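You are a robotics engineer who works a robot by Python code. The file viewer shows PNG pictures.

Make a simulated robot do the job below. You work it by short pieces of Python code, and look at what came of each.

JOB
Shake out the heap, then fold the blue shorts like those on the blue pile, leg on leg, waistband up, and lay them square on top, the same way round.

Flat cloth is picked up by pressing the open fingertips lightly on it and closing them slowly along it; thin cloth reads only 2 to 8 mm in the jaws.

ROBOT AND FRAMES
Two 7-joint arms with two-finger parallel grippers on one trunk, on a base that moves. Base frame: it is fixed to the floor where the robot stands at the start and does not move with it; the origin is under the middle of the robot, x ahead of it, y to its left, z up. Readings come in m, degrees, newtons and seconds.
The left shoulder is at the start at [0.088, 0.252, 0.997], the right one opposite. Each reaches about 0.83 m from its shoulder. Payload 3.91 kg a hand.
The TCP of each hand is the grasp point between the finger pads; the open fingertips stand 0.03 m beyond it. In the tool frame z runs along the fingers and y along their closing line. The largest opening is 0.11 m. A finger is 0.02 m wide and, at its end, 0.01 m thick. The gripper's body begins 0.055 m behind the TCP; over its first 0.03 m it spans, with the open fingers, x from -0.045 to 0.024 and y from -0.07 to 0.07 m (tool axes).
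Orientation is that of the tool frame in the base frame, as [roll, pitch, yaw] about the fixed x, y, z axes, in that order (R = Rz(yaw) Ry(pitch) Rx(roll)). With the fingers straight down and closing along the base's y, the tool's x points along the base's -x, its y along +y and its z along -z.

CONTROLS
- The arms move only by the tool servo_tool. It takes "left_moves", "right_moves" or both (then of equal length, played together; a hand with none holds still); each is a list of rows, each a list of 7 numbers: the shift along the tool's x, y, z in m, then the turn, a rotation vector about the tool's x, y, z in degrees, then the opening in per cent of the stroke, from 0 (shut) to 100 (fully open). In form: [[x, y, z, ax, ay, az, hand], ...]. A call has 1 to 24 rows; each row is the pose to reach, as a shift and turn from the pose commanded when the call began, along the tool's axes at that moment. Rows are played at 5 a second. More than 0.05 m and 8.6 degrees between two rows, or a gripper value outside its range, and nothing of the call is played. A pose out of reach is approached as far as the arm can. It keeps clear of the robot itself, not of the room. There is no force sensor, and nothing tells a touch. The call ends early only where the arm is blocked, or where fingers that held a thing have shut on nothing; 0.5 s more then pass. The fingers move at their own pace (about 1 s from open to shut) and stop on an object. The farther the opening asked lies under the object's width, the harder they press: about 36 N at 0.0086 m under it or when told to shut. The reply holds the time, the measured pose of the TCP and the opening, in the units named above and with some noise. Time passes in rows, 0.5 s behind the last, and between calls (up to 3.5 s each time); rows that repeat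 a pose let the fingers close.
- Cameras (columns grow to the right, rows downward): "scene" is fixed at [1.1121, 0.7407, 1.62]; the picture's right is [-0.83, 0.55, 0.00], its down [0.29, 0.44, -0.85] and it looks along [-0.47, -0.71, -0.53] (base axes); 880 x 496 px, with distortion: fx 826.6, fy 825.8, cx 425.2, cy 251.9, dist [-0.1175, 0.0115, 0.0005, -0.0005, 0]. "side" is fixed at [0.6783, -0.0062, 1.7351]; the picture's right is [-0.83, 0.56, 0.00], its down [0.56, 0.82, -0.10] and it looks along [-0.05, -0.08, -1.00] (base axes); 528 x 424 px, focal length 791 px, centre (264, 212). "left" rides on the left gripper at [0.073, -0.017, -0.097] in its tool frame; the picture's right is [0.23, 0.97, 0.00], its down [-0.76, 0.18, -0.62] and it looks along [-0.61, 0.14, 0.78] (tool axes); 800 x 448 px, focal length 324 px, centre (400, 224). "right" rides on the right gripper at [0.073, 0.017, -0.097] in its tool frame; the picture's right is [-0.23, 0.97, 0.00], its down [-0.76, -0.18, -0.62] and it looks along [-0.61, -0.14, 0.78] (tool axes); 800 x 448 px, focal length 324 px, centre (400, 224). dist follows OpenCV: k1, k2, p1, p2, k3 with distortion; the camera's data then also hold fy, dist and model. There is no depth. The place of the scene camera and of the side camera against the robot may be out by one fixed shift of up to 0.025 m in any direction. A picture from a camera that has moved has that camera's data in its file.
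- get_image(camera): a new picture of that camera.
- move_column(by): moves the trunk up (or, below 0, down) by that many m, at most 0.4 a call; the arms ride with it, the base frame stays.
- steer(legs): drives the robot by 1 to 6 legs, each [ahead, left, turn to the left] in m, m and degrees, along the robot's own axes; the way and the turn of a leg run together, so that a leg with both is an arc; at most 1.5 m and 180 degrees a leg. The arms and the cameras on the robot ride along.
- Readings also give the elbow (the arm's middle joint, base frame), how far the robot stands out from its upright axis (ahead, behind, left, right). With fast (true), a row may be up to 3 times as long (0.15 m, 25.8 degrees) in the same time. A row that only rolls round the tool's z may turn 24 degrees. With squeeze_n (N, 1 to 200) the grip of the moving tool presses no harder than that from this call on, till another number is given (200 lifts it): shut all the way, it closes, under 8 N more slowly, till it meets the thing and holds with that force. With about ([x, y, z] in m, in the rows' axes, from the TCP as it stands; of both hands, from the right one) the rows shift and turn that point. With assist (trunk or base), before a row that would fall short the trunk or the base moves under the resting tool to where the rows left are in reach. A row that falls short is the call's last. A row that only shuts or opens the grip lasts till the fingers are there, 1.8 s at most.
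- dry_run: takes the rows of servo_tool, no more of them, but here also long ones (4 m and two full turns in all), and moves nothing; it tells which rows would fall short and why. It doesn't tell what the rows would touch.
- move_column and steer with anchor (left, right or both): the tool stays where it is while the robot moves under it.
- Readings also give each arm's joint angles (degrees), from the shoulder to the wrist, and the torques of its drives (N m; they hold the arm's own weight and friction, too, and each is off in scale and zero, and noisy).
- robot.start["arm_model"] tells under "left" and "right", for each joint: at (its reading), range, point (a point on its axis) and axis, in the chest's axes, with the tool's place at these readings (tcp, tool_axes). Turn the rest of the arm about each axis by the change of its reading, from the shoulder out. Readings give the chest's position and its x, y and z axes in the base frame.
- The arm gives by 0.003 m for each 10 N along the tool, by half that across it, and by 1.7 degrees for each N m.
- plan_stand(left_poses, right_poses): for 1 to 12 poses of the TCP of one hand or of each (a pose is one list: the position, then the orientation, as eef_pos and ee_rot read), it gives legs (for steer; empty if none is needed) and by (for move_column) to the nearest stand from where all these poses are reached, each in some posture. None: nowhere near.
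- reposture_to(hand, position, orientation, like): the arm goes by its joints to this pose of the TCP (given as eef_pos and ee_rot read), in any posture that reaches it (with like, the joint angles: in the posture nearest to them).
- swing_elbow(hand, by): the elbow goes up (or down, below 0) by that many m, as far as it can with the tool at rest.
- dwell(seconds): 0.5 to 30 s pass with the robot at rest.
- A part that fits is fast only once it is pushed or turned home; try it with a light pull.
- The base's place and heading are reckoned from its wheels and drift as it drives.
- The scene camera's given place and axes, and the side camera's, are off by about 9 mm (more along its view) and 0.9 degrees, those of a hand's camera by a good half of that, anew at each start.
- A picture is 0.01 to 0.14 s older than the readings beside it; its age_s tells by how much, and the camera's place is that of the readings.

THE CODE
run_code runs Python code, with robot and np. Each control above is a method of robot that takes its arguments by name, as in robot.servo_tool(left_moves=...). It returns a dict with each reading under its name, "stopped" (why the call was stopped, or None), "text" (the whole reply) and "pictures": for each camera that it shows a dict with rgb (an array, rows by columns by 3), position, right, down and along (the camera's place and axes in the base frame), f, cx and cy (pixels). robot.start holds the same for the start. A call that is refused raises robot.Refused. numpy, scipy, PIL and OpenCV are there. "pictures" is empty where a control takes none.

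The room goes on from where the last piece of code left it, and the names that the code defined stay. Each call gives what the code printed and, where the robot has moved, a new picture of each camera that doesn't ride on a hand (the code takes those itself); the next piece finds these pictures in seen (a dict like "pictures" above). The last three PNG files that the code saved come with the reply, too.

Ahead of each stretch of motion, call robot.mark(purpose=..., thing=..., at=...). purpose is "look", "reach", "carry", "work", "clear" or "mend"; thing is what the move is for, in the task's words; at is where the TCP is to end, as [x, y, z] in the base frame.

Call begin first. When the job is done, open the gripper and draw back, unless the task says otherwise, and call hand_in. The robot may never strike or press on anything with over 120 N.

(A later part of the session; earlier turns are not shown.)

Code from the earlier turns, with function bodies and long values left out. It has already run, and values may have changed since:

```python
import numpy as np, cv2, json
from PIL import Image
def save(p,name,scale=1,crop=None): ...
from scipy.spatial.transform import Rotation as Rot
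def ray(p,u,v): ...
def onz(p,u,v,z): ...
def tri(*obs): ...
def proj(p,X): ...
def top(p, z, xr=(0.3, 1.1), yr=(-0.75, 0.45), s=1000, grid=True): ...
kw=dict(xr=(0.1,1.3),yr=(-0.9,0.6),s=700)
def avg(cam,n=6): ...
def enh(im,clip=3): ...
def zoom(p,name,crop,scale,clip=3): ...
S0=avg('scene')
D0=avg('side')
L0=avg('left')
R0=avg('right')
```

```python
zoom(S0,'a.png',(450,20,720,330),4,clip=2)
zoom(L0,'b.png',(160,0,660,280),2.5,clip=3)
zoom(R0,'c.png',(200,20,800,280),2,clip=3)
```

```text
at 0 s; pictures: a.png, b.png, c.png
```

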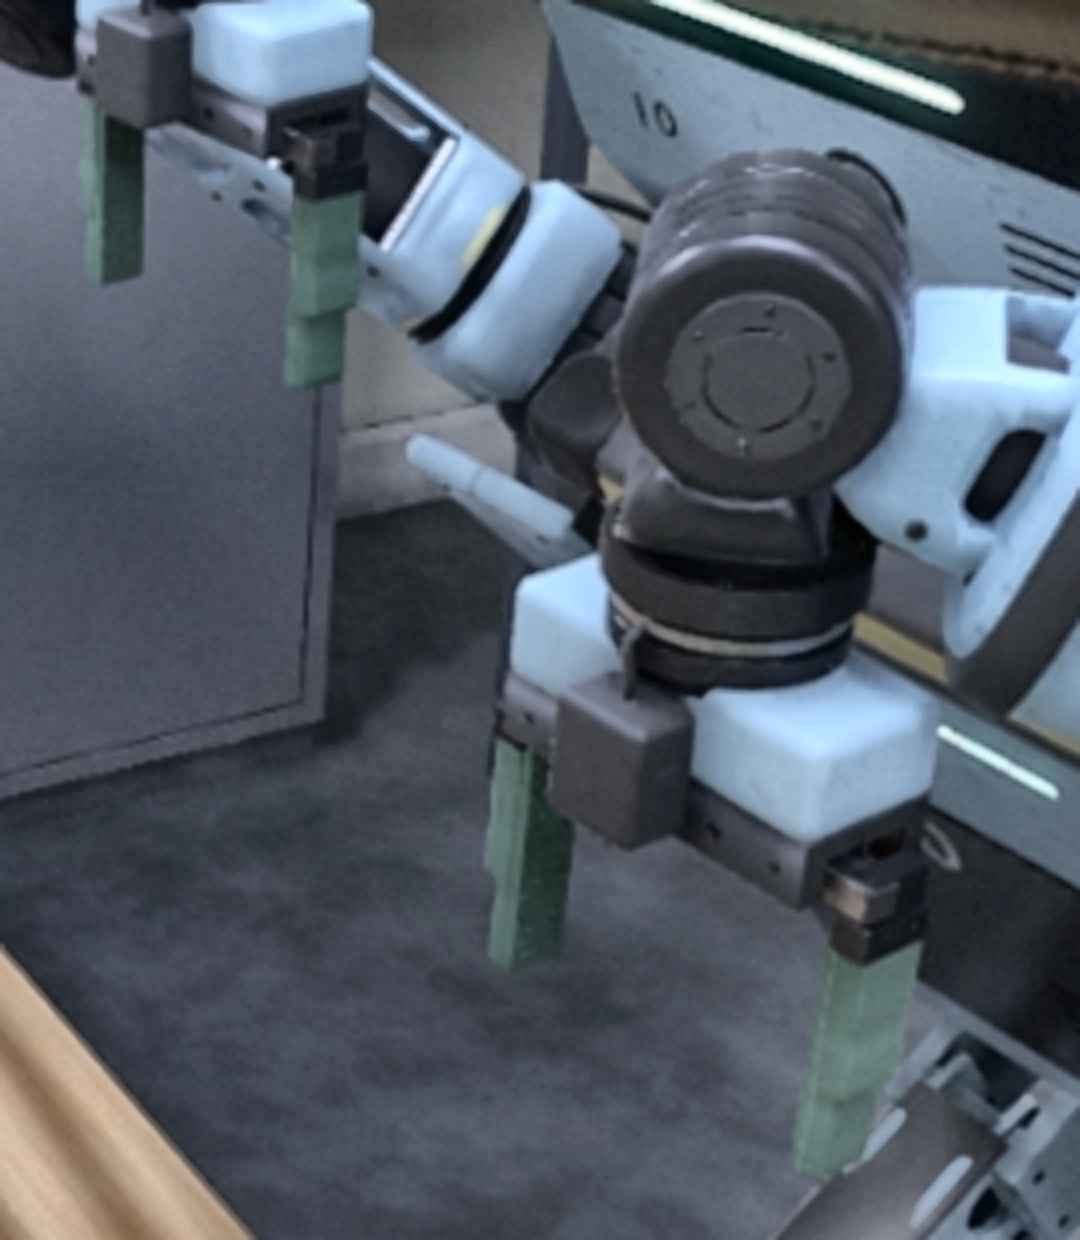

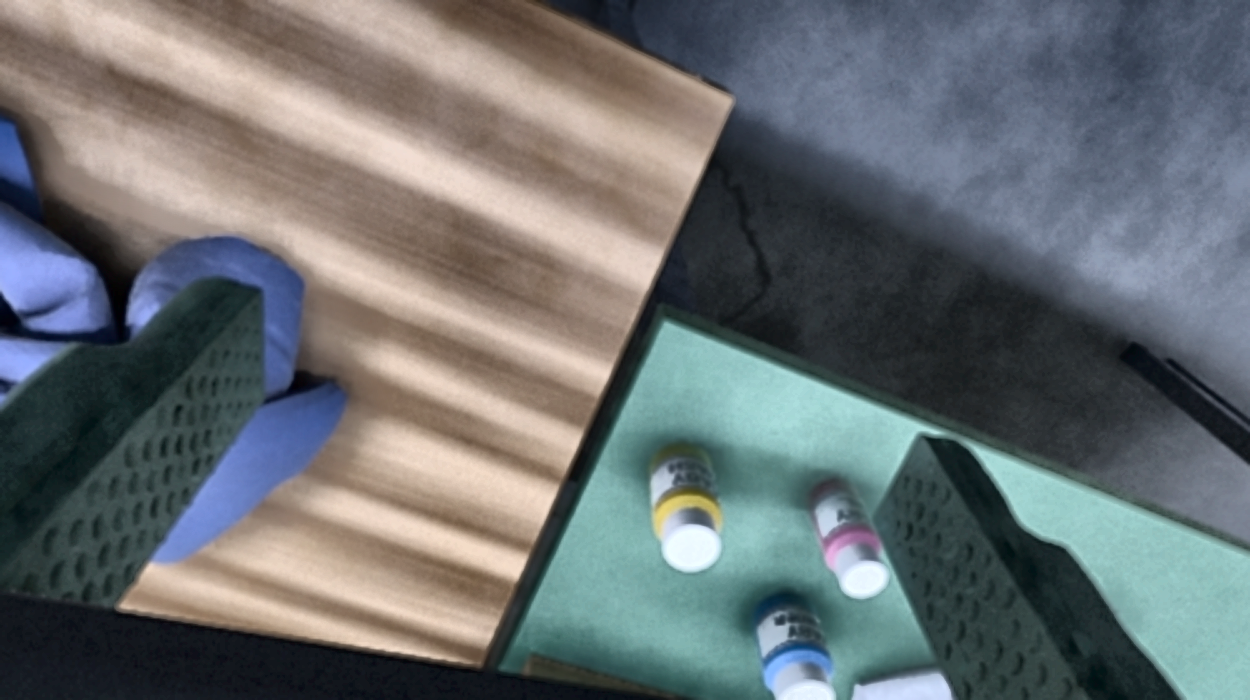

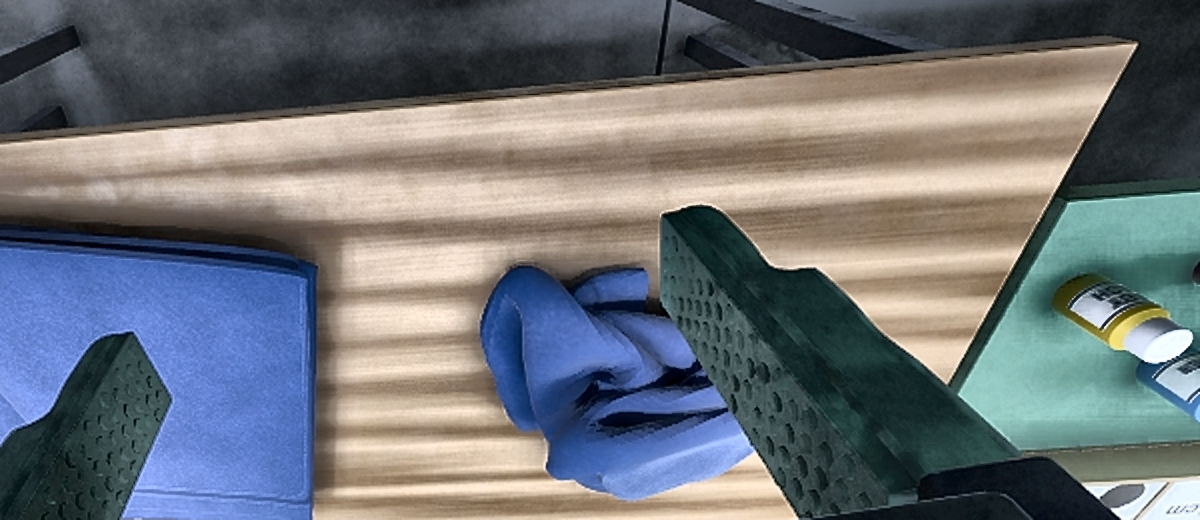

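```python
from scipy.optimize import least_squares
def Rm(e): return Rot.from_euler('xyz',e,degrees=True).as_matrix()
st=robot.start
PL=np.array(st['left_eef_pos']);RL=Rm(st['left_ee_rot']);PR=np.array(st['right_eef_pos']);RR=Rm(st['right_ee_rot'])
def corr(p,c):
    # c: shift and turn in the camera's own axes
    q=dict(p);M=np.stack([p['right'],p['down'],p['along']],1)
    q['position']=p['position']+M@c[:3];M2=M@Rot.from_rotvec(c[3:6]).as_matrix()
    q['right'],q['down'],q['along']=M2.T;return q
cams={'S':S0,'D':D0,'L':L0,'R':R0}
known=[('S',PL+RL@[-.01,-.055,.03],(450+512/4,20+972/4)),('S',PL+RL@[.01,-.055,.03],(450+562/4,20+953/4)),
('S',PL+RL@[-.01,.055,.03],(450+795/4,20+1168/4)),('S',PR+RR@[-.01,-.055,.03],(450+103/4,20+285/4)),('S',PR+RR@[.01,-.055,.03],(450+142/4,20+275/4)),('S',PR+RR@[-.01,.055,.03],(450+284/4,20+382/4)),
('L',PL+RL@[.01,-.055,.03],(160+262/2.5,290/2.5)),('L',PL+RL@[-.01,-.055,.03],(160+264/2.5,398/2.5)),('L',PL+RL@[.01,.055,.03],(160+920/2.5,435/2.5)),('L',PL+RL@[-.01,.055,.03],(160+872/2.5,518/2.5)),
('R',PR+RR@[.01,-.055,.03],(200+133/2,20+333/2)),('R',PR+RR@[-.01,-.055,.03],(200+172/2,20+398/2)),('R',PR+RR@[.01,.055,.03],(200+660/2,20+214/2)),('R',PR+RR@[-.01,.055,.03],(200+660/2,20+302/2))]
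for c,X,uv in known: print(c,proj(cams[c],X).round(1),np.round(uv,1))
pts={'tc':{'S':(634,473),'D':(519,420),'L':(160+734/2.5,99/2.5),'R':(200+1137/2,20+43/2)},
'A':{'S':(285+1010/6,290+430/6),'D':(945/3,728/3),'L':(20+585/4,200/4),'R':(425+680/7,135+138/7)},
'pnl':{'S':(225+1095/6,165+535/6),'D':(750/3,112/3),'R':(130+1118/5,110+245/5)},
'pnr':{'S':(225+920/6,165+100/6),'R':(130+72/5,110+148/5)},
'pfl':{'S':(225+143/6,165+712/6),'D':(78/3,310/3),'R':(130+1128/5,110+877/5)},
'hem':{'S':(285+103/6,290+837/6),'D':(415/3,1093/3)},
'hp':{'S':(285+1015/6,290+955/6),'D':(950/3,1175/3),'L':(20+1115/4,625/4)},
'leg1':{'S':(225+345/6,165+153/6),'R':(130+205/5,110+643/5)},
'leg2':{'S':(225+308/6,165+177/6),'R':(130+270/5,110+682/5)},
'band':{'S':(225+290/6,165+682/6),'D':(175/3,280/3),'R':(130+1122/5,110+805/5)},
}
names=list(pts)
# points on the table's near edge
edge={'S':[(356,148),(634,473)],'D':[(310,0),(519,420)],'R':[(0,109.3),(200+600/2,20+87/2),(768.5,41.5)],'L':[(160+550/2.5,8/2.5)]}
def unpack(x):
    cs={k:corr(cams[k],x[6*i:6*i+6]) for i,k in enumerate('SDLR')}
    return cs,x[24:27],x[27],x[28],x[29:].reshape(-1,3)
def res(x):
    cs,sh,zt,ang,P=unpack(x);r=[]
    for i,k in enumerate('SDLR'):
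        d=cs[k]['position']-cams[k]['position']
        if k in 'SD': r+=list((d-sh)/0.007)+list(x[6*i+3:6*i+6]/np.radians(0.6))
        else: r+=list(d/0.004)+list(x[6*i+3:6*i+6]/np.radians(0.45))
    r+=list(sh/0.012)
    for c,X,uv in known: r+=list((proj(cs[c],X)-uv)/(3 if c=='S' else 4))
    for n,X in zip(names,P):
        for c,uv in pts[n].items(): r+=list((proj(cs[c],X)-uv)/1.2)
    r.append((P[0][2]-zt)/0.0005)
    nrm=np.array([np.cos(ang),np.sin(ang),0])
    for c in edge:
        for uv in edge[c]: r.append((onz(cs[c],*uv,zt)-P[0])@nrm/0.002)
    return np.array(r)
x0=np.r_[np.zeros(27),0.8,-0.16,np.concatenate([tri(*[(cams[c],*uv) for c,uv in pts[n].items()])[0] for n in names])]
sol=least_squares(res,x0,x_scale=0.01,loss='soft_l1');cs,sh,zt,ang,P=unpack(sol.x)
print(sol.cost,sh,zt,np.degrees(ang));print(sol.x[:24].reshape(4,6).round(4))
for n,X in zip(names,P): print(n,X.round(4),{c:(proj(cs[c],X)-uv).round(1).tolist() for c,uv in pts[n].items()})
for c,X,uv in known: print(c,(proj(cs[c],X)-uv).round(1))
cov=np.linalg.inv(sol.jac.T@sol.jac);print('sd zt',np.sqrt(cov[27,27]))
```

```text
S [561. 291.] [578. 263.]
S [573.7 285.6] [590.5 258.2]
S [627.5 339.2] [648.8 312. ]
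S [458.8 116.6] [475.8  91.2]
S [469.3 113.9] [485.5  88.8]
S [502.1 141.6] [521.  115.5]
L [274.  130.7] [264.8 116. ]
L [274.4 172.8] [265.6 159.2]
L [522.6 183. ] [528. 174.]
L [504.1 217.1] [508.8 207.2]
R [275.8 185. ] [266.5 186.5]
R [294.5 218.8] [286. 219.]
R [523.8 132.1] [530. 127.]
R [523.6 174. ] [530. 171.]
9.784723128879245 [-0.00031551 -0.00175597 -0.01470383] 0.7902459765501773 -8.909954136966183
[[-0.0053  0.0156  0.0074 -0.017  -0.0158  0.0021]
 [ 0.0037 -0.0044  0.016   0.0117  0.0029  0.0026]
 [ 0.0006  0.0039  0.0062 -0.0008 -0.0001 -0.0023]
 [-0.0002 -0.0001  0.0071  0.0016  0.0068  0.    ]]
tc [0.5071 0.2732 0.7903] {'S': [-0.0, -0.1], 'D': [-0.4, -0.1], 'L': [0.4, -0.3], 'R': [0.1, -0.3]}
A [ 0.5848 -0.0264  0.802 ] {'S': [-0.3, 0.3], 'D': [0.4, -0.4], 'L': [-0.1, 0.3], 'R': [0.1, -0.1]}
pnl [ 0.5164 -0.2615  0.839 ] {'S': [0.5, 0.3], 'D': [-0.0, 0.0], 'R': [-0.3, 0.4]}
pnr [ 0.4253 -0.5197  0.8365] {'S': [-0.2, -0.2], 'R': [0.1, -0.1]}
pfl [ 0.7712 -0.3442  0.8297] {'S': [0.2, -0.2], 'D': [-0.2, 0.2], 'R': [-0.1, -0.2]}
hem [ 0.832  -0.0256  0.7992] {'S': [0.0, 0.0], 'D': [-0.0, 0.0]}
hp [0.6807 0.1155 0.7986] {'S': [-0.3, 0.0], 'D': [0.3, 0.4], 'L': [-0.4, -0.3]}
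leg1 [ 0.5899 -0.6114  0.8253] {'S': [0.0, 0.0], 'R': [-0.0, 0.0]}
leg2 [ 0.6087 -0.5983  0.8282] {'S': [0.0, 0.0], 'R': [-0.0, 0.0]}
band [ 0.7334 -0.333   0.8309] {'S': [-0.4, 0.2], 'D': [0.3, -0.4], 'R': [0.3, 0.2]}
S [1.9 0.6]
S [2.2 0. ]
S [-1.2 -0.8]
S [-0.5 -0. ]
S [ 0.3 -0.2]
S [-1.8  0. ]
L [ 1.6 -0.6]
L [1.9 1.6]
L [-1.2 -1.7]
L [-1.6  1.4]
R [ 1.  -2.8]
R [1.6 0.3]
R [-1.3  1. ]
R [-2.1  1.4]
sd zt 0.003420450591212003
at 0 s; pictures: none, as the robot has not moved
```

```python
CAL={k:sol.x[6*i:6*i+6].copy() for i,k in enumerate(['scene','side','left','right'])}
ZT=0.790
def cam(name,n=4): return corr(avg(name,n),CAL[name])
S0c,D0c,L0c,R0c=[cs[k] for k in 'SDLR']
kw=dict(xr=(0.2,1.3),yr=(-0.9,0.6),s=800)
Image.fromarray(top(S0c,ZT,**kw)).save('a.png')
kw=dict(xr=(0.35,0.85),yr=(-0.7,-0.2),s=1400)
Image.fromarray(np.hstack([enh(top(S0c,0.833,**kw)),enh(top(R0c,0.833,**kw))])).save('b.png')
kw=dict(xr=(0.5,0.9),yr=(-0.2,0.2),s=2200)
Image.fromarray(enh(top(D0c,0.805,**kw))).save('c.png')
for uv in [(356,148),(27,217),(41,495),(634,473)]: print(onz(S0c,*uv,ZT))
print(tri((L0c,160+692/2.5,546/2.5),(R0c,200+1165/2,20+346/2)))
print(tri((L0c,160+664/2.5,316/2.5),(R0c,200+1062/2,20+200/2)))
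print('peak',tri((S0c,285+402/6,290+130/6),(D0c,553/3,680/3)))
```

```text
[ 0.34470331 -0.76245719  0.79      ]
[ 1.04305717 -0.86800799  0.79      ]
[ 1.16681287 -0.10832138  0.79      ]
[0.50694788 0.27312118 0.79      ]
(array([0.6909, 0.3026, 0.8667]), [0.0004, 0.0004])
(array([0.6094, 0.2702, 0.7854]), [0.0003, 0.0003])
peak (array([ 0.6986, -0.1169,  0.8857]), [0.0008, 0.0008])
at 0 s; pictures: a.png, b.png, c.png
```

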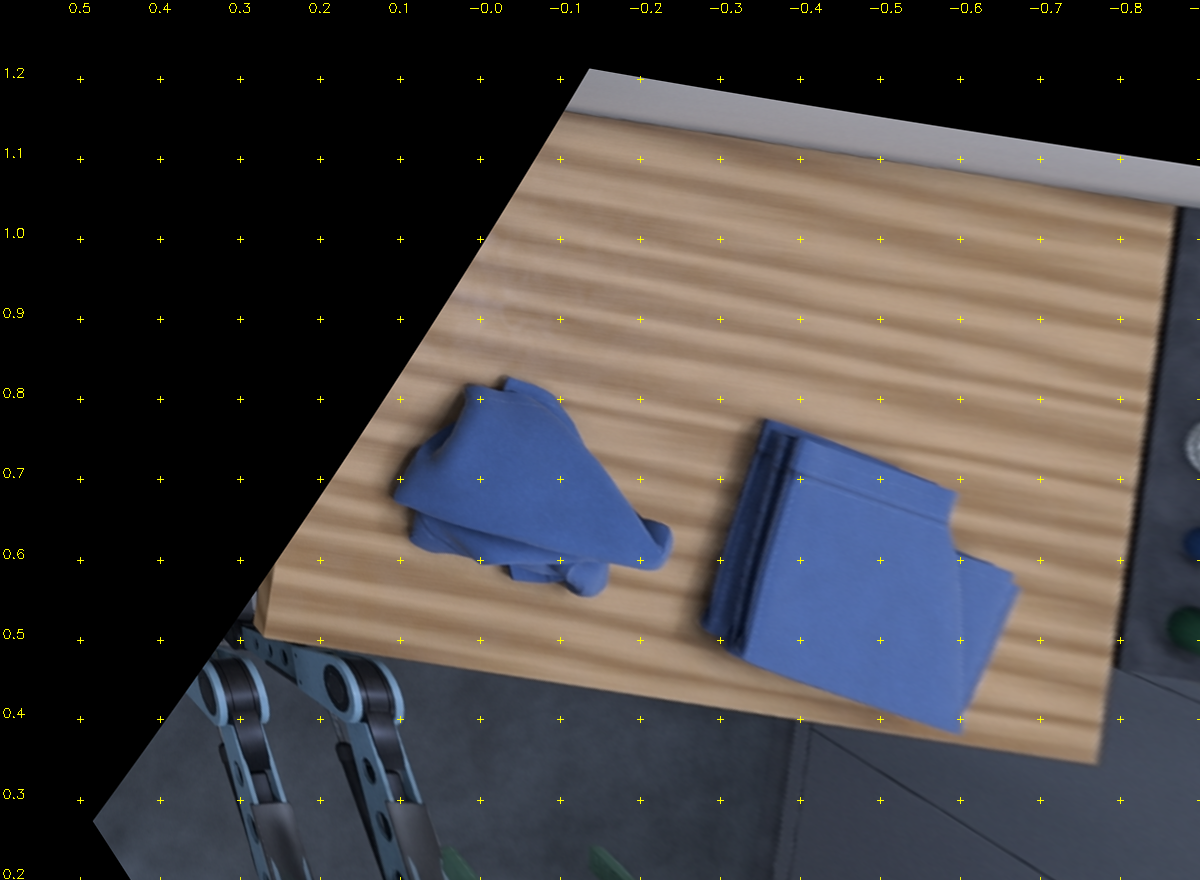

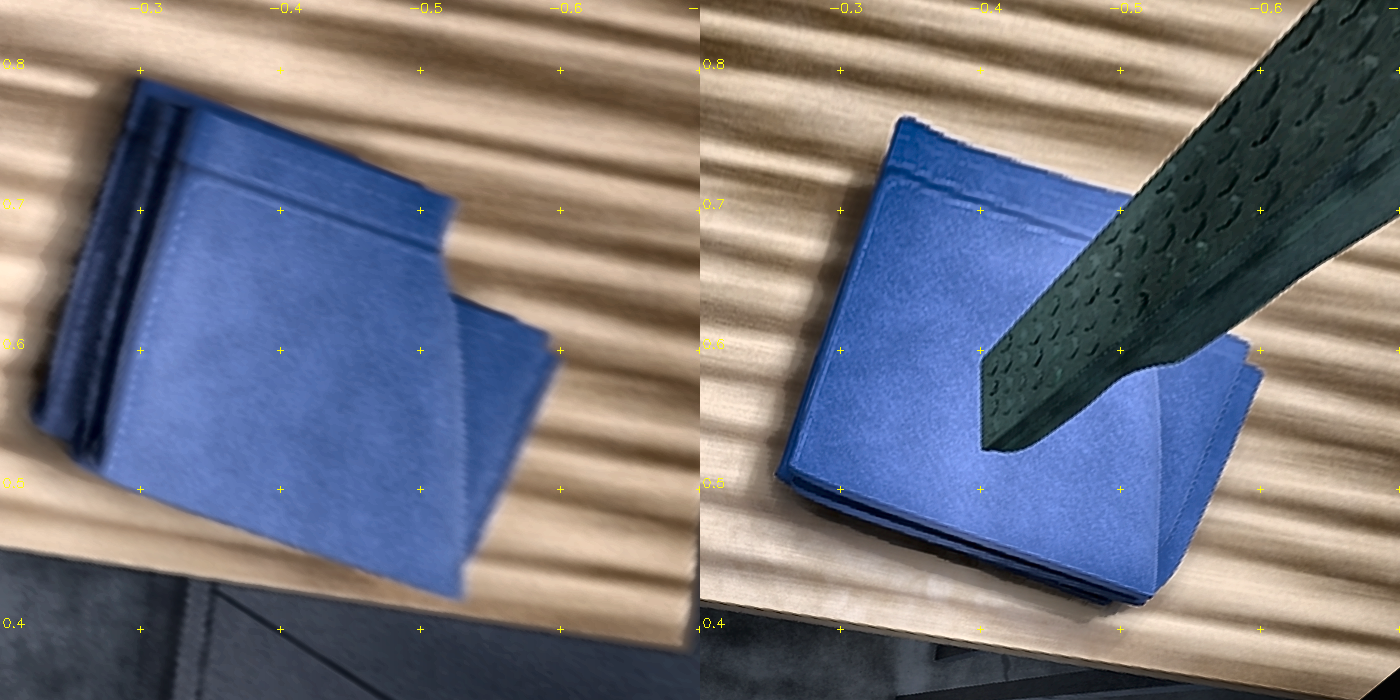

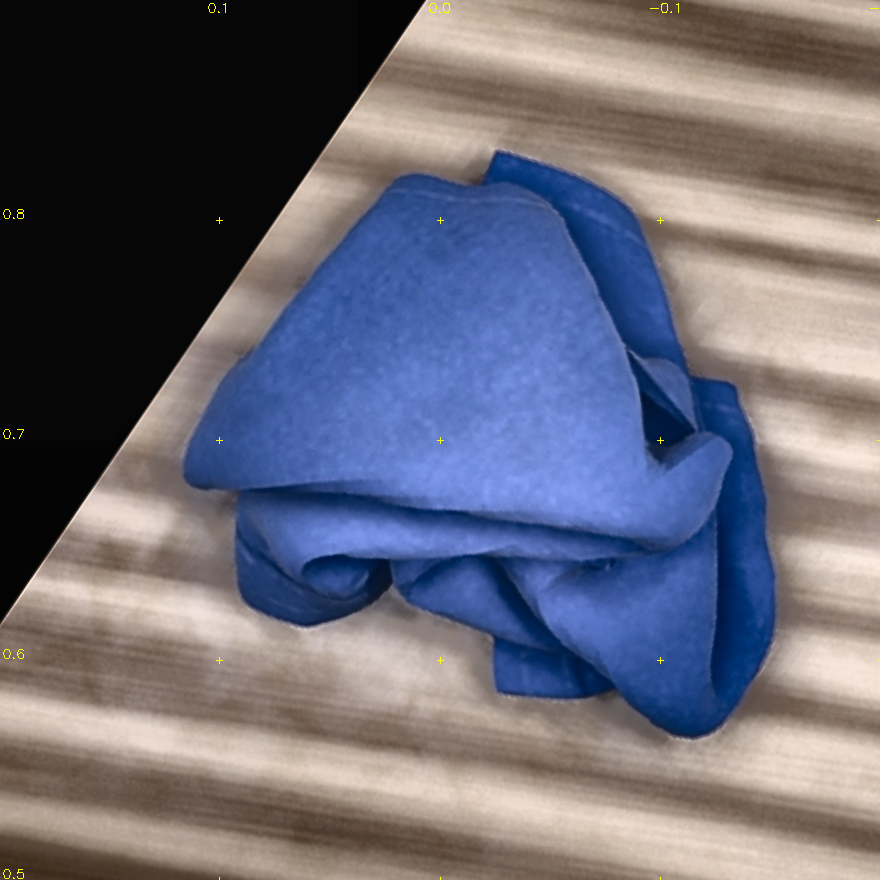

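```python
from scipy.spatial.transform import Slerp
from scipy.interpolate import PchipInterpolator
STATE=dict(robot.start)
CMD={h:[np.array(STATE[h+'_eef_pos'],float),Rm(STATE[h+'_ee_rot']),100.] for h in('left','right')}
def ori(z,y):
    z=np.array(z,float);z/=np.linalg.norm(z);y=np.array(y,float);y-=z*(y@z);y/=np.linalg.norm(y)
    return np.stack([np.cross(y,z),y,z],1)
def Rz(a): return Rot.from_euler('z',a,degrees=True).as_matrix()
def Ry(a): return Rot.from_euler('y',a,degrees=True).as_matrix()
def Rx(a): return Rot.from_euler('x',a,degrees=True).as_matrix()
DOWN=ori([0,0,-1],[0,1,0])
def O(yaw=0,tilt=0,head=0):
    # hand turned by yaw about the vertical, then its fingers leant by tilt toward the heading
    return Rz(head)@Ry(-tilt)@Rz(-head)@Rz(yaw)@DOWN
def eul(R): return Rot.from_matrix(R).as_euler('xyz',degrees=True)
def sync(h=None):
    for k in ([h] if h else ['left','right']):
        CMD[k][0]=np.array(STATE[k+'_eef_pos'],float);CMD[k][1]=Rm(STATE[k+'_ee_rot'])
def show(r=None):
    r=r or STATE
    print('t',r['time_s'],'stopped',r['stopped'],'base',r['robot x, y, heading'],'chest',r['chest position'])
    for h in('left','right'):
        print(' ',h,r[h+'_eef_pos'],r[h+'_ee_rot'],'w',r[h+'_grip_width'],'err',(np.array(r[h+'_eef_pos'])-CMD[h][0]).round(4),'q',r[h+'_joint angles'])
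def path(left=None,right=None,step=0.045,ang=8.0):
    # way points (pos,R,grip[,least rows]); gives equal lists of poses
    W={h:w for h,w in(('left',left),('right',right)) if w}
    n=len(next(iter(W.values())));out={h:[] for h in W};cur={h:list(CMD[h]) for h in W}
    for i in range(n):
        k=1;tg={}
        for h in W:
            w=W[h][i];t=[cur[h][j] if w[j] is None else w[j] for j in range(3)];t[0]=np.array(t[0],float);tg[h]=t
            k=max(k,int(np.ceil(np.linalg.norm(t[0]-cur[h][0])/step-1e-6)),int(np.ceil(np.degrees(Rot.from_matrix(cur[h][1].T@t[1]).magnitude())/ang-1e-6)),w[3] if len(w)>3 else 1)
        for h in W:
            rv=Rot.from_matrix(cur[h][1].T@tg[h][1]).as_rotvec()
            for j in range(1,k+1):
                f=j/k;out[h].append([cur[h][0]+(tg[h][0]-cur[h][0])*f,cur[h][1]@Rot.from_rotvec(rv*f).as_matrix(),cur[h][2]+(tg[h][2]-cur[h][2])*f])
            cur[h]=tg[h]
    return out
def rows(h,poses):
    p0,R0_,_=CMD[h]
    return [[*map(float,R0_.T@(p-p0)),*map(float,np.degrees(Rot.from_matrix(R0_.T@R).as_rotvec())),float(np.clip(g,0,100))] for p,R,g in poses]
def dry(P):
    n=len(next(iter(P.values())));idx=np.unique(np.linspace(0,n-1,min(n,24)).round().astype(int))
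    r=robot.dry_run(**{h+'_moves':rows(h,[P[h][i] for i in idx]) for h in P});print(n,'rows:',r['text']);return r
def play(P,quiet=False,**kw):
    global STATE
    n=len(next(iter(P.values())));m=int(np.ceil(n/24));sz=int(np.ceil(n/m))
    for a in range(0,n,sz):
        r=robot.servo_tool(**{h+'_moves':rows(h,P[h][a:a+sz]) for h in P},**kw);STATE=r
        for h in P: CMD[h]=list(P[h][min(a+sz,n)-1])
        if r['stopped'] or 'short' in r['text']:
            print('!!',r['text']);return r
    if not quiet: show()
    return r
AM=robot.start['arm_model']
def fk(h,q):
    m=AM[h];R=np.eye(3);t=np.zeros(3);js=[]
    for i in range(7):
        a=np.array(m['axis'][i]);a=a/np.linalg.norm(a);p=np.array(m['point'][i]);js.append(R@p+t)
        Ri=Rot.from_rotvec(a*np.radians(q[i]-m['at'][i])).as_matrix()
        t=R@(p-Ri@p)+t;R=R@Ri
    return R@np.array(m['tcp'])+t,R@np.array(m['tool_axes']).T,js
def chest(): return np.array(STATE['chest position']),np.array(STATE['chest axes']).T
cp,cR=chest();p,R,_=fk('right',STATE['right_joint angles']);print(cp+cR@p,eul(cR@R))
print('knee',tri((S0c,608,398),(D0c,490,60)))
dry(path(right=[([0.57,-0.04,0.93],O(0),45),([0.596,-0.04,0.82],O(0),45),([0.6,-0.08,1.1],O(45,20),0),([0.62,-0.15,1.38],O(90,60),0)]))
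```

```text
[ 0.40044916 -0.17026556  1.14953789] [-179.90008996   -0.23622016  179.41139465]
knee (array([ 0.1276, -0.1206,  0.4176]), [0.0011, 0.0011])
25 rows: right hand would fall short: row 17, 18, 19, 20, 21, 22, 23, 24 (row 17: joint 7 at its end (1 is at the shoulder); short by 0.015 m and 3.0 degrees; another posture of the arm reaches the last pose; with assist the robot looks for a place from which the rows are in reach)
at 0 s; pictures: scene, side
```

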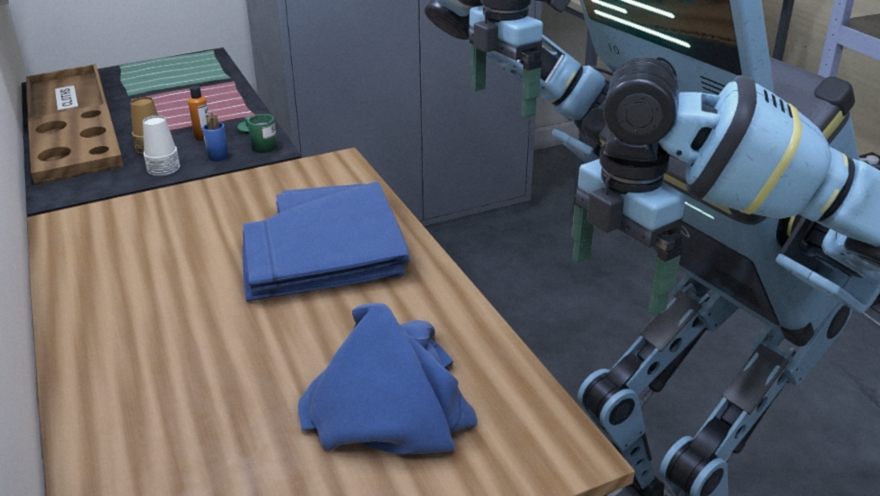

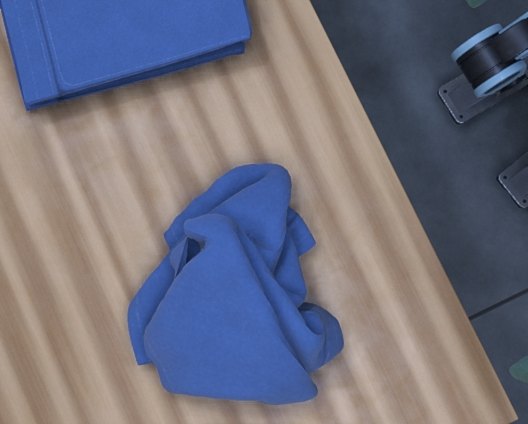

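```python
def ik(h,p,R,q0,cp=None,cR=None,w=0.003):
    if cp is None: cp,cR=chest()
    pc=cR.T@(np.array(p)-cp);Rc=cR.T@R;rg=np.array(AM[h]['range'])
    def f(q):
        a,b,_=fk(h,q);return np.r_[(a-pc)*100,Rot.from_matrix(b.T@Rc).as_rotvec()*20,(q-q0)*w]
    s=least_squares(f,np.clip(q0,rg[:,0]+2.01,rg[:,1]-2.01),bounds=(rg[:,0]+2,rg[:,1]-2))
    return s.x,np.linalg.norm(s.fun[:3])/100,np.degrees(np.linalg.norm(s.fun[3:6])/20)
def sim(P,every=5,**kw):
    for h in P:
        q=np.array(STATE[h+'_joint angles'],float)
        for i,(p,R,g) in enumerate(P[h]):
            q,e,a=ik(h,p,R,q,**kw)
            if i%every==every-1 or i==len(P[h])-1: print(h,i,p.round(3),q.round(0),round(e,3),round(a,1))
P=path(right=[([0.57,-0.04,0.95],O(-120),45),([0.596,-0.04,0.82],O(-180),45),([0.6,-0.08,1.1],O(-135,20),0),([0.62,-0.15,1.38],O(-90,60),0)])
sim(P);r=dry(P)
```

```text
right 4 [ 0.457 -0.127  1.083] [166.  30. -94.  95. -54. 103. -72.] 0.0 0.0
right 9 [ 0.514 -0.084  1.017] [ 162.   21. -105.   88.  -56.   92.  -37.] 0.0 0.0
right 14 [ 0.57 -0.04  0.95] [ 157.   10. -113.   75.  -56.   83.   -4.] 0.0 0.0
right 19 [ 0.586 -0.04   0.869] [ 153.    7. -123.   75.  -55.   73.   32.] 0.0 0.0
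right 24 [ 0.597 -0.051  0.9  ] [ 158.    7. -125.   77.  -56.   71.   42.] 0.0 0.0
right 29 [ 0.6  -0.08  1.1 ] [ 168.   15. -107.   71.  -66.   87.    8.] 0.0 0.0
right 34 [ 0.612 -0.124  1.275] [168.  14. -81.  60. -99.  98. -29.] 0.0 0.0
right 37 [ 0.62 -0.15  1.38] [ 168.   10.  -62.   47. -119.   95.  -59.] 0.0 0.0
38 rows: every row is in reach
at 0 s; pictures: scene, side
```

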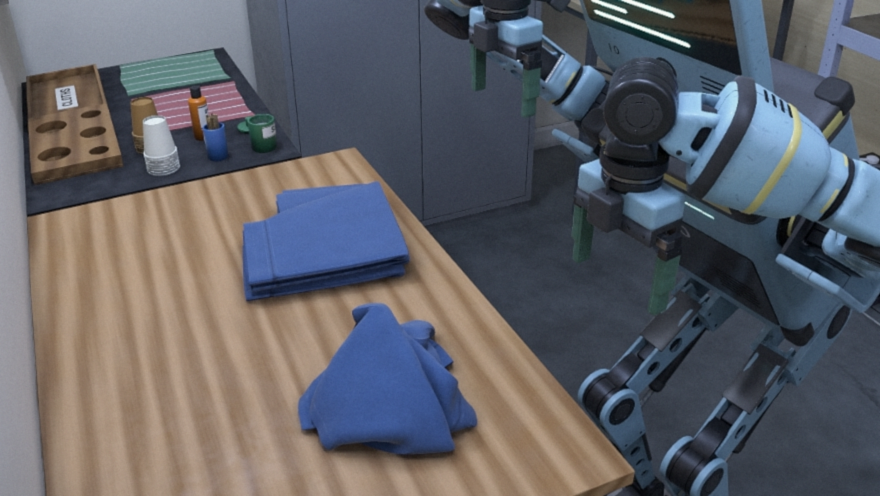

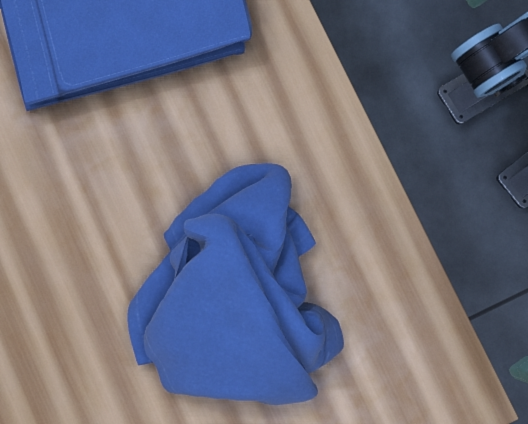

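```python
robot.mark(purpose='reach',thing='waistband corner of the blue shorts',at=[0.596,-0.04,0.82])
play(path(right=[([0.56,-0.03,0.95],O(-110),55)]))
R1=cam('right');S1=cam('scene');D1=cam('side')
save(enh(R1['rgb']),'a.png',1.6)
print(proj(R1,[0.5848,-0.0264,0.802]))
```

```text
t 3.4 stopped None base [-0.0011, -0.0014, 0.3] chest [0.0722, 0.0001, 1.0081]
  left [0.5279, 0.218, 1.0952] [-179.8, -0.4, 179.8] w 0.11 err [-0.0001 -0.0001  0.0002] q [163.1, 34.6, -96.3, 80.4, -61.2, 109.6, -131.1]
  right [0.5598, -0.0301, 0.9503] [180.0, -0.2, 70.0] w 0.0611 err [-0.0002 -0.0001  0.0003] q [151.7, 11.3, -103.5, 76.4, -63.6, 88.5, -8.3]
[427.5186933   68.99034661]
at 3 s; pictures: scene, side, a.png
```

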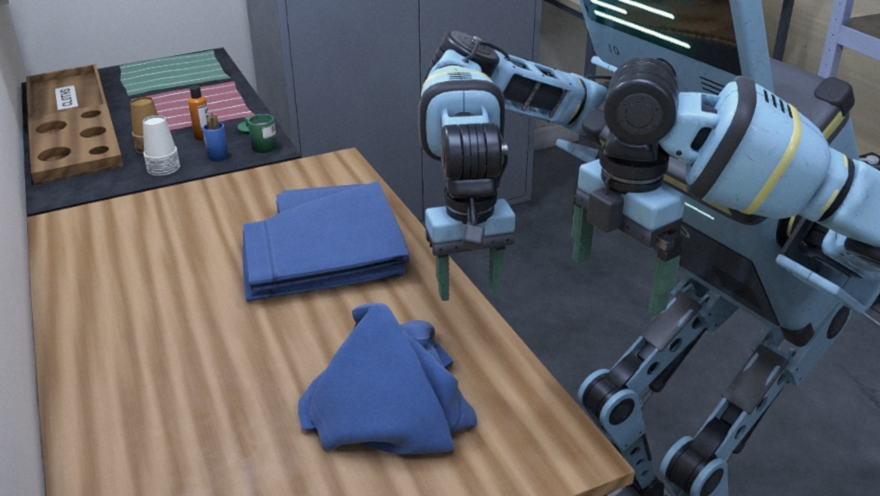

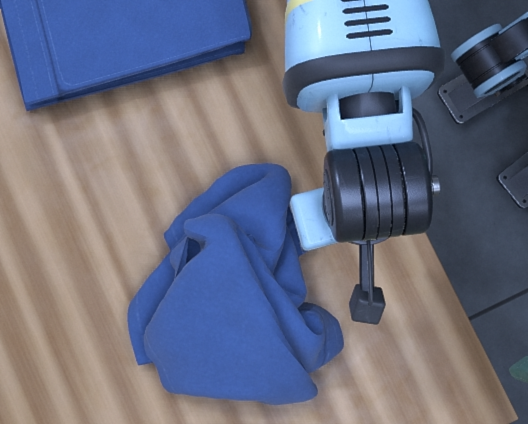

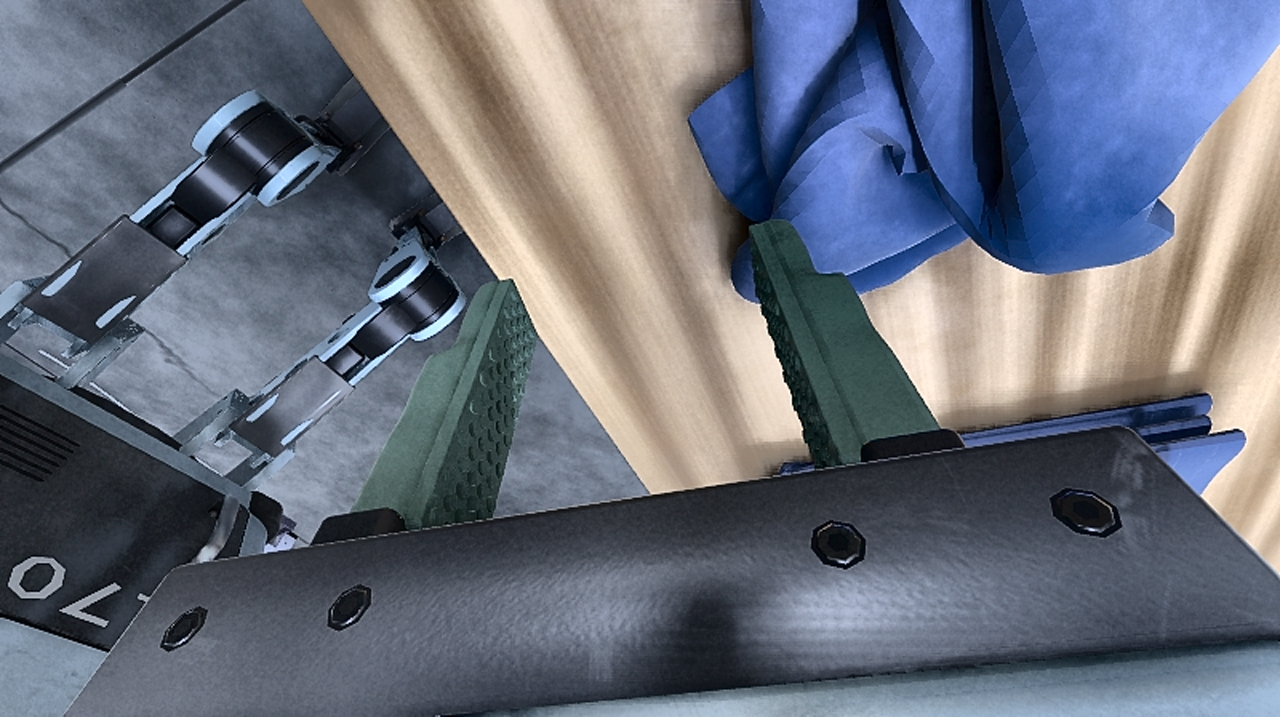

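```python
zoom(R1,'a.png',(470,225,800,325),4)
zoom(R1,'b.png',(400,0,640,200),5)
print(tri((R1,430,74.4),(S0c,285+1010/6,290+430/6),(D0c,945/3,728/3)))
for uv in [(1209/1.6,395/1.6),(1210/1.6,420/1.6),(1243/1.6,431/1.6)]:
    for z in(0.795,0.81,0.83): print(uv,onz(R1,*uv,z).round(3))
print(onz(S0c,225+132/6,165+810/6,0.792),onz(S0c,225+163/6,165+780/6,0.81))
```

```text
(array([ 0.5848, -0.0277,  0.8025]), [0.0025, 0.0012, 0.0016])
(755.625, 246.875) [ 0.783 -0.36   0.795]
(755.625, 246.875) [ 0.772 -0.336  0.81 ]
(755.625, 246.875) [ 0.757 -0.305  0.83 ]
(756.25, 262.5) [ 0.785 -0.388  0.795]
(756.25, 262.5) [ 0.773 -0.362  0.81 ]
(756.25, 262.5) [ 0.758 -0.329  0.83 ]
(776.875, 269.375) [ 0.804 -0.413  0.795]
(776.875, 269.375) [ 0.791 -0.386  0.81 ]
(776.875, 269.375) [ 0.775 -0.35   0.83 ]
[ 0.77593495 -0.3541863   0.792     ] [ 0.77092201 -0.33819886  0.81      ]
at 3 s; pictures: a.png, b.png
```

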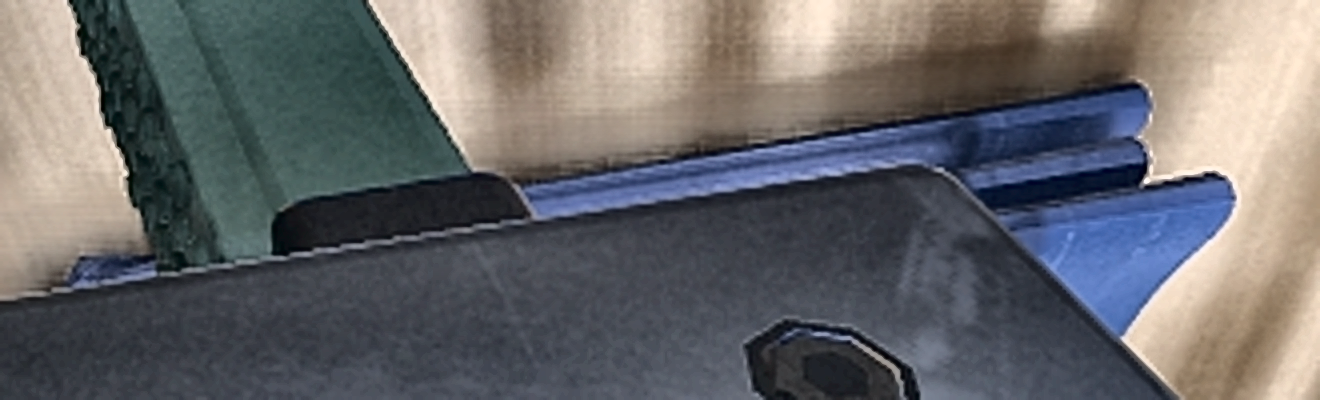

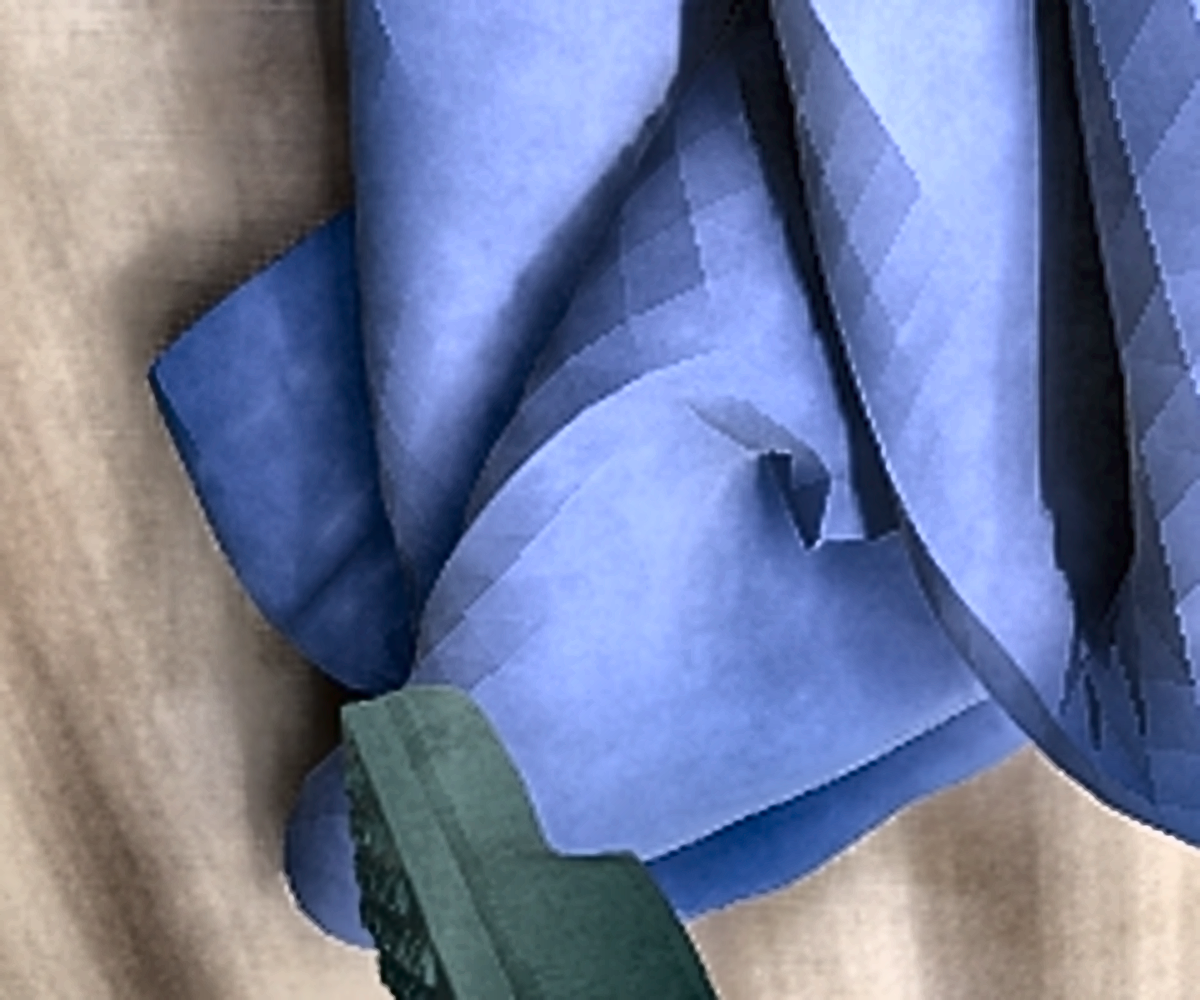

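```python
play(path(right=[([0.594,-0.038,0.855],O(-180),42)]))
R2=cam('right');S2=cam('scene')
save(enh(R2['rgb']),'a.png',1.6)
zoom(S2,'b.png',(380,260,520,420),6)
print(proj(R2,[0.5848,-0.0277,0.8025]),STATE['right_joint torques'])
```

```text
t 5.7 stopped None base [-0.0011, -0.0014, 0.3] chest [0.0722, 0.0002, 1.0086]
  left [0.528, 0.2181, 1.0951] [-179.8, -0.5, 179.8] w 0.11 err [0.     0.     0.0001] q [163.0, 34.7, -96.4, 80.4, -61.2, 109.5, -131.1]
  right [0.5941, -0.0373, 0.855] [179.8, 0.1, -0.1] w 0.048 err [0.0001 0.0007 0.    ] q [147.8, 7.7, -117.3, 72.4, -61.2, 75.6, 55.7]
[385.65171732 173.31708115] [19.17, 2.08, 6.7, -3.47, -0.01, -0.01, -0.07]
at 6 s; pictures: scene, side, a.png, b.png
```

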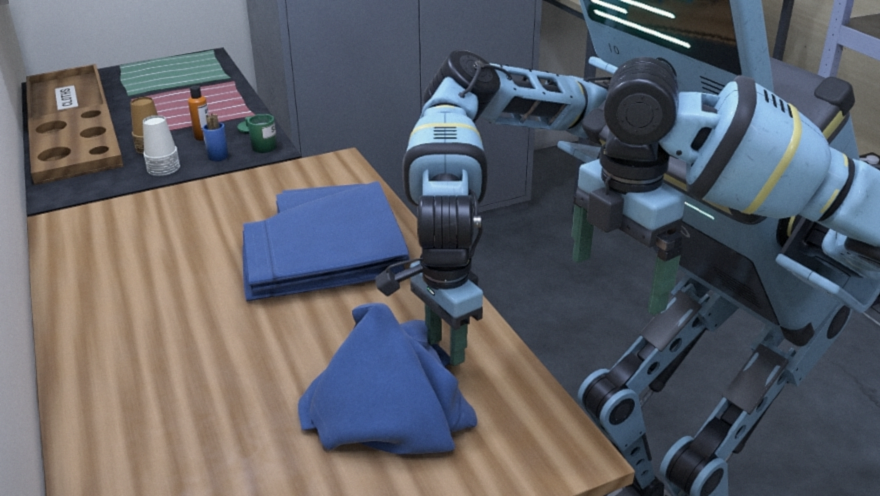

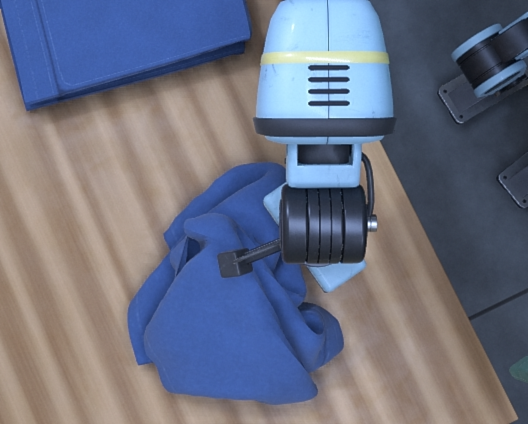

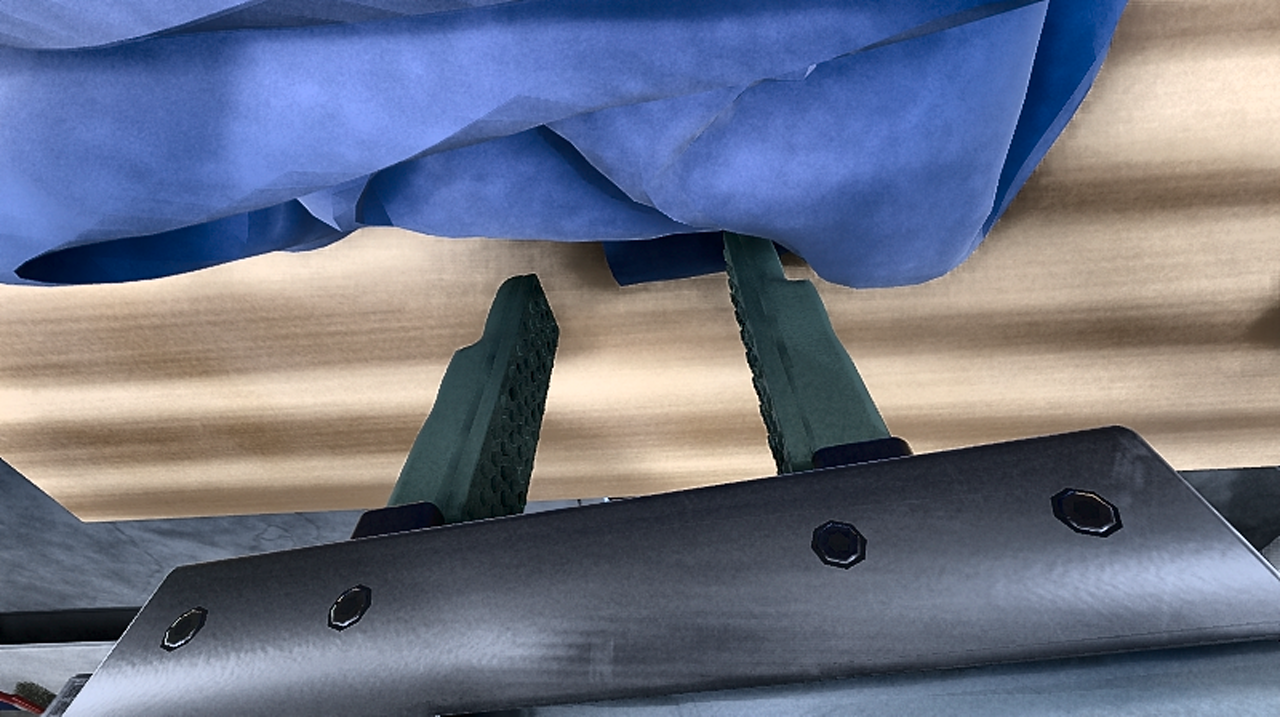

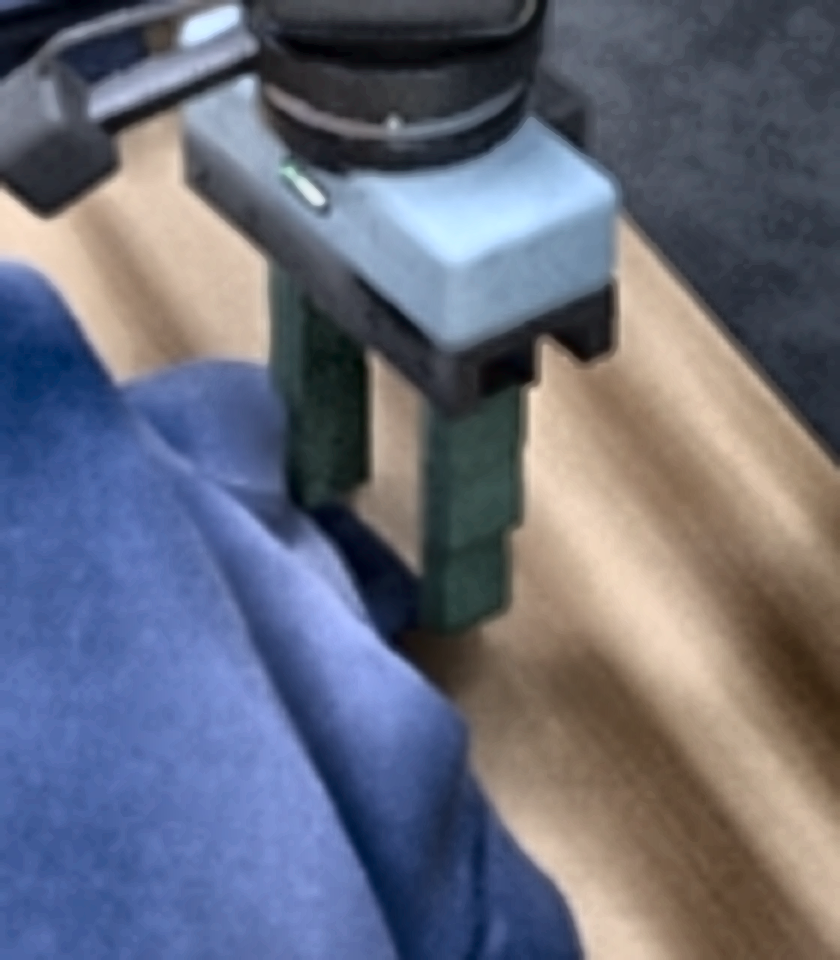

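```python
def tq(h): return np.array(STATE[h+'_joint torques'])
play(path(right=[([0.594,-0.039,0.83],O(-180),42),([0.594,-0.039,0.821],O(-180),42)]));print(tq('right'))
R3=cam('right');save(enh(R3['rgb']),'a.png',1.6)
```

```text
t 6.8 stopped None base [-0.0011, -0.0014, 0.3] chest [0.0708, -0.0001, 1.0088]
  left [0.5265, 0.2184, 1.0953] [-179.8, -0.4, 179.8] w 0.11 err [-0.0015  0.0003  0.0003] q [163.0, 34.7, -96.4, 80.5, -61.2, 109.5, -131.1]
  right [0.594, -0.0389, 0.8292] [179.4, -0.5, 0.0] w 0.0452 err [0.     0.0001 0.0082] q [145.7, 7.6, -118.5, 73.3, -63.4, 73.0, 56.7]
[11.59 -0.97  2.98 -1.35  0.33 -0.66  0.05]
at 7 s; pictures: scene, side, a.png
```

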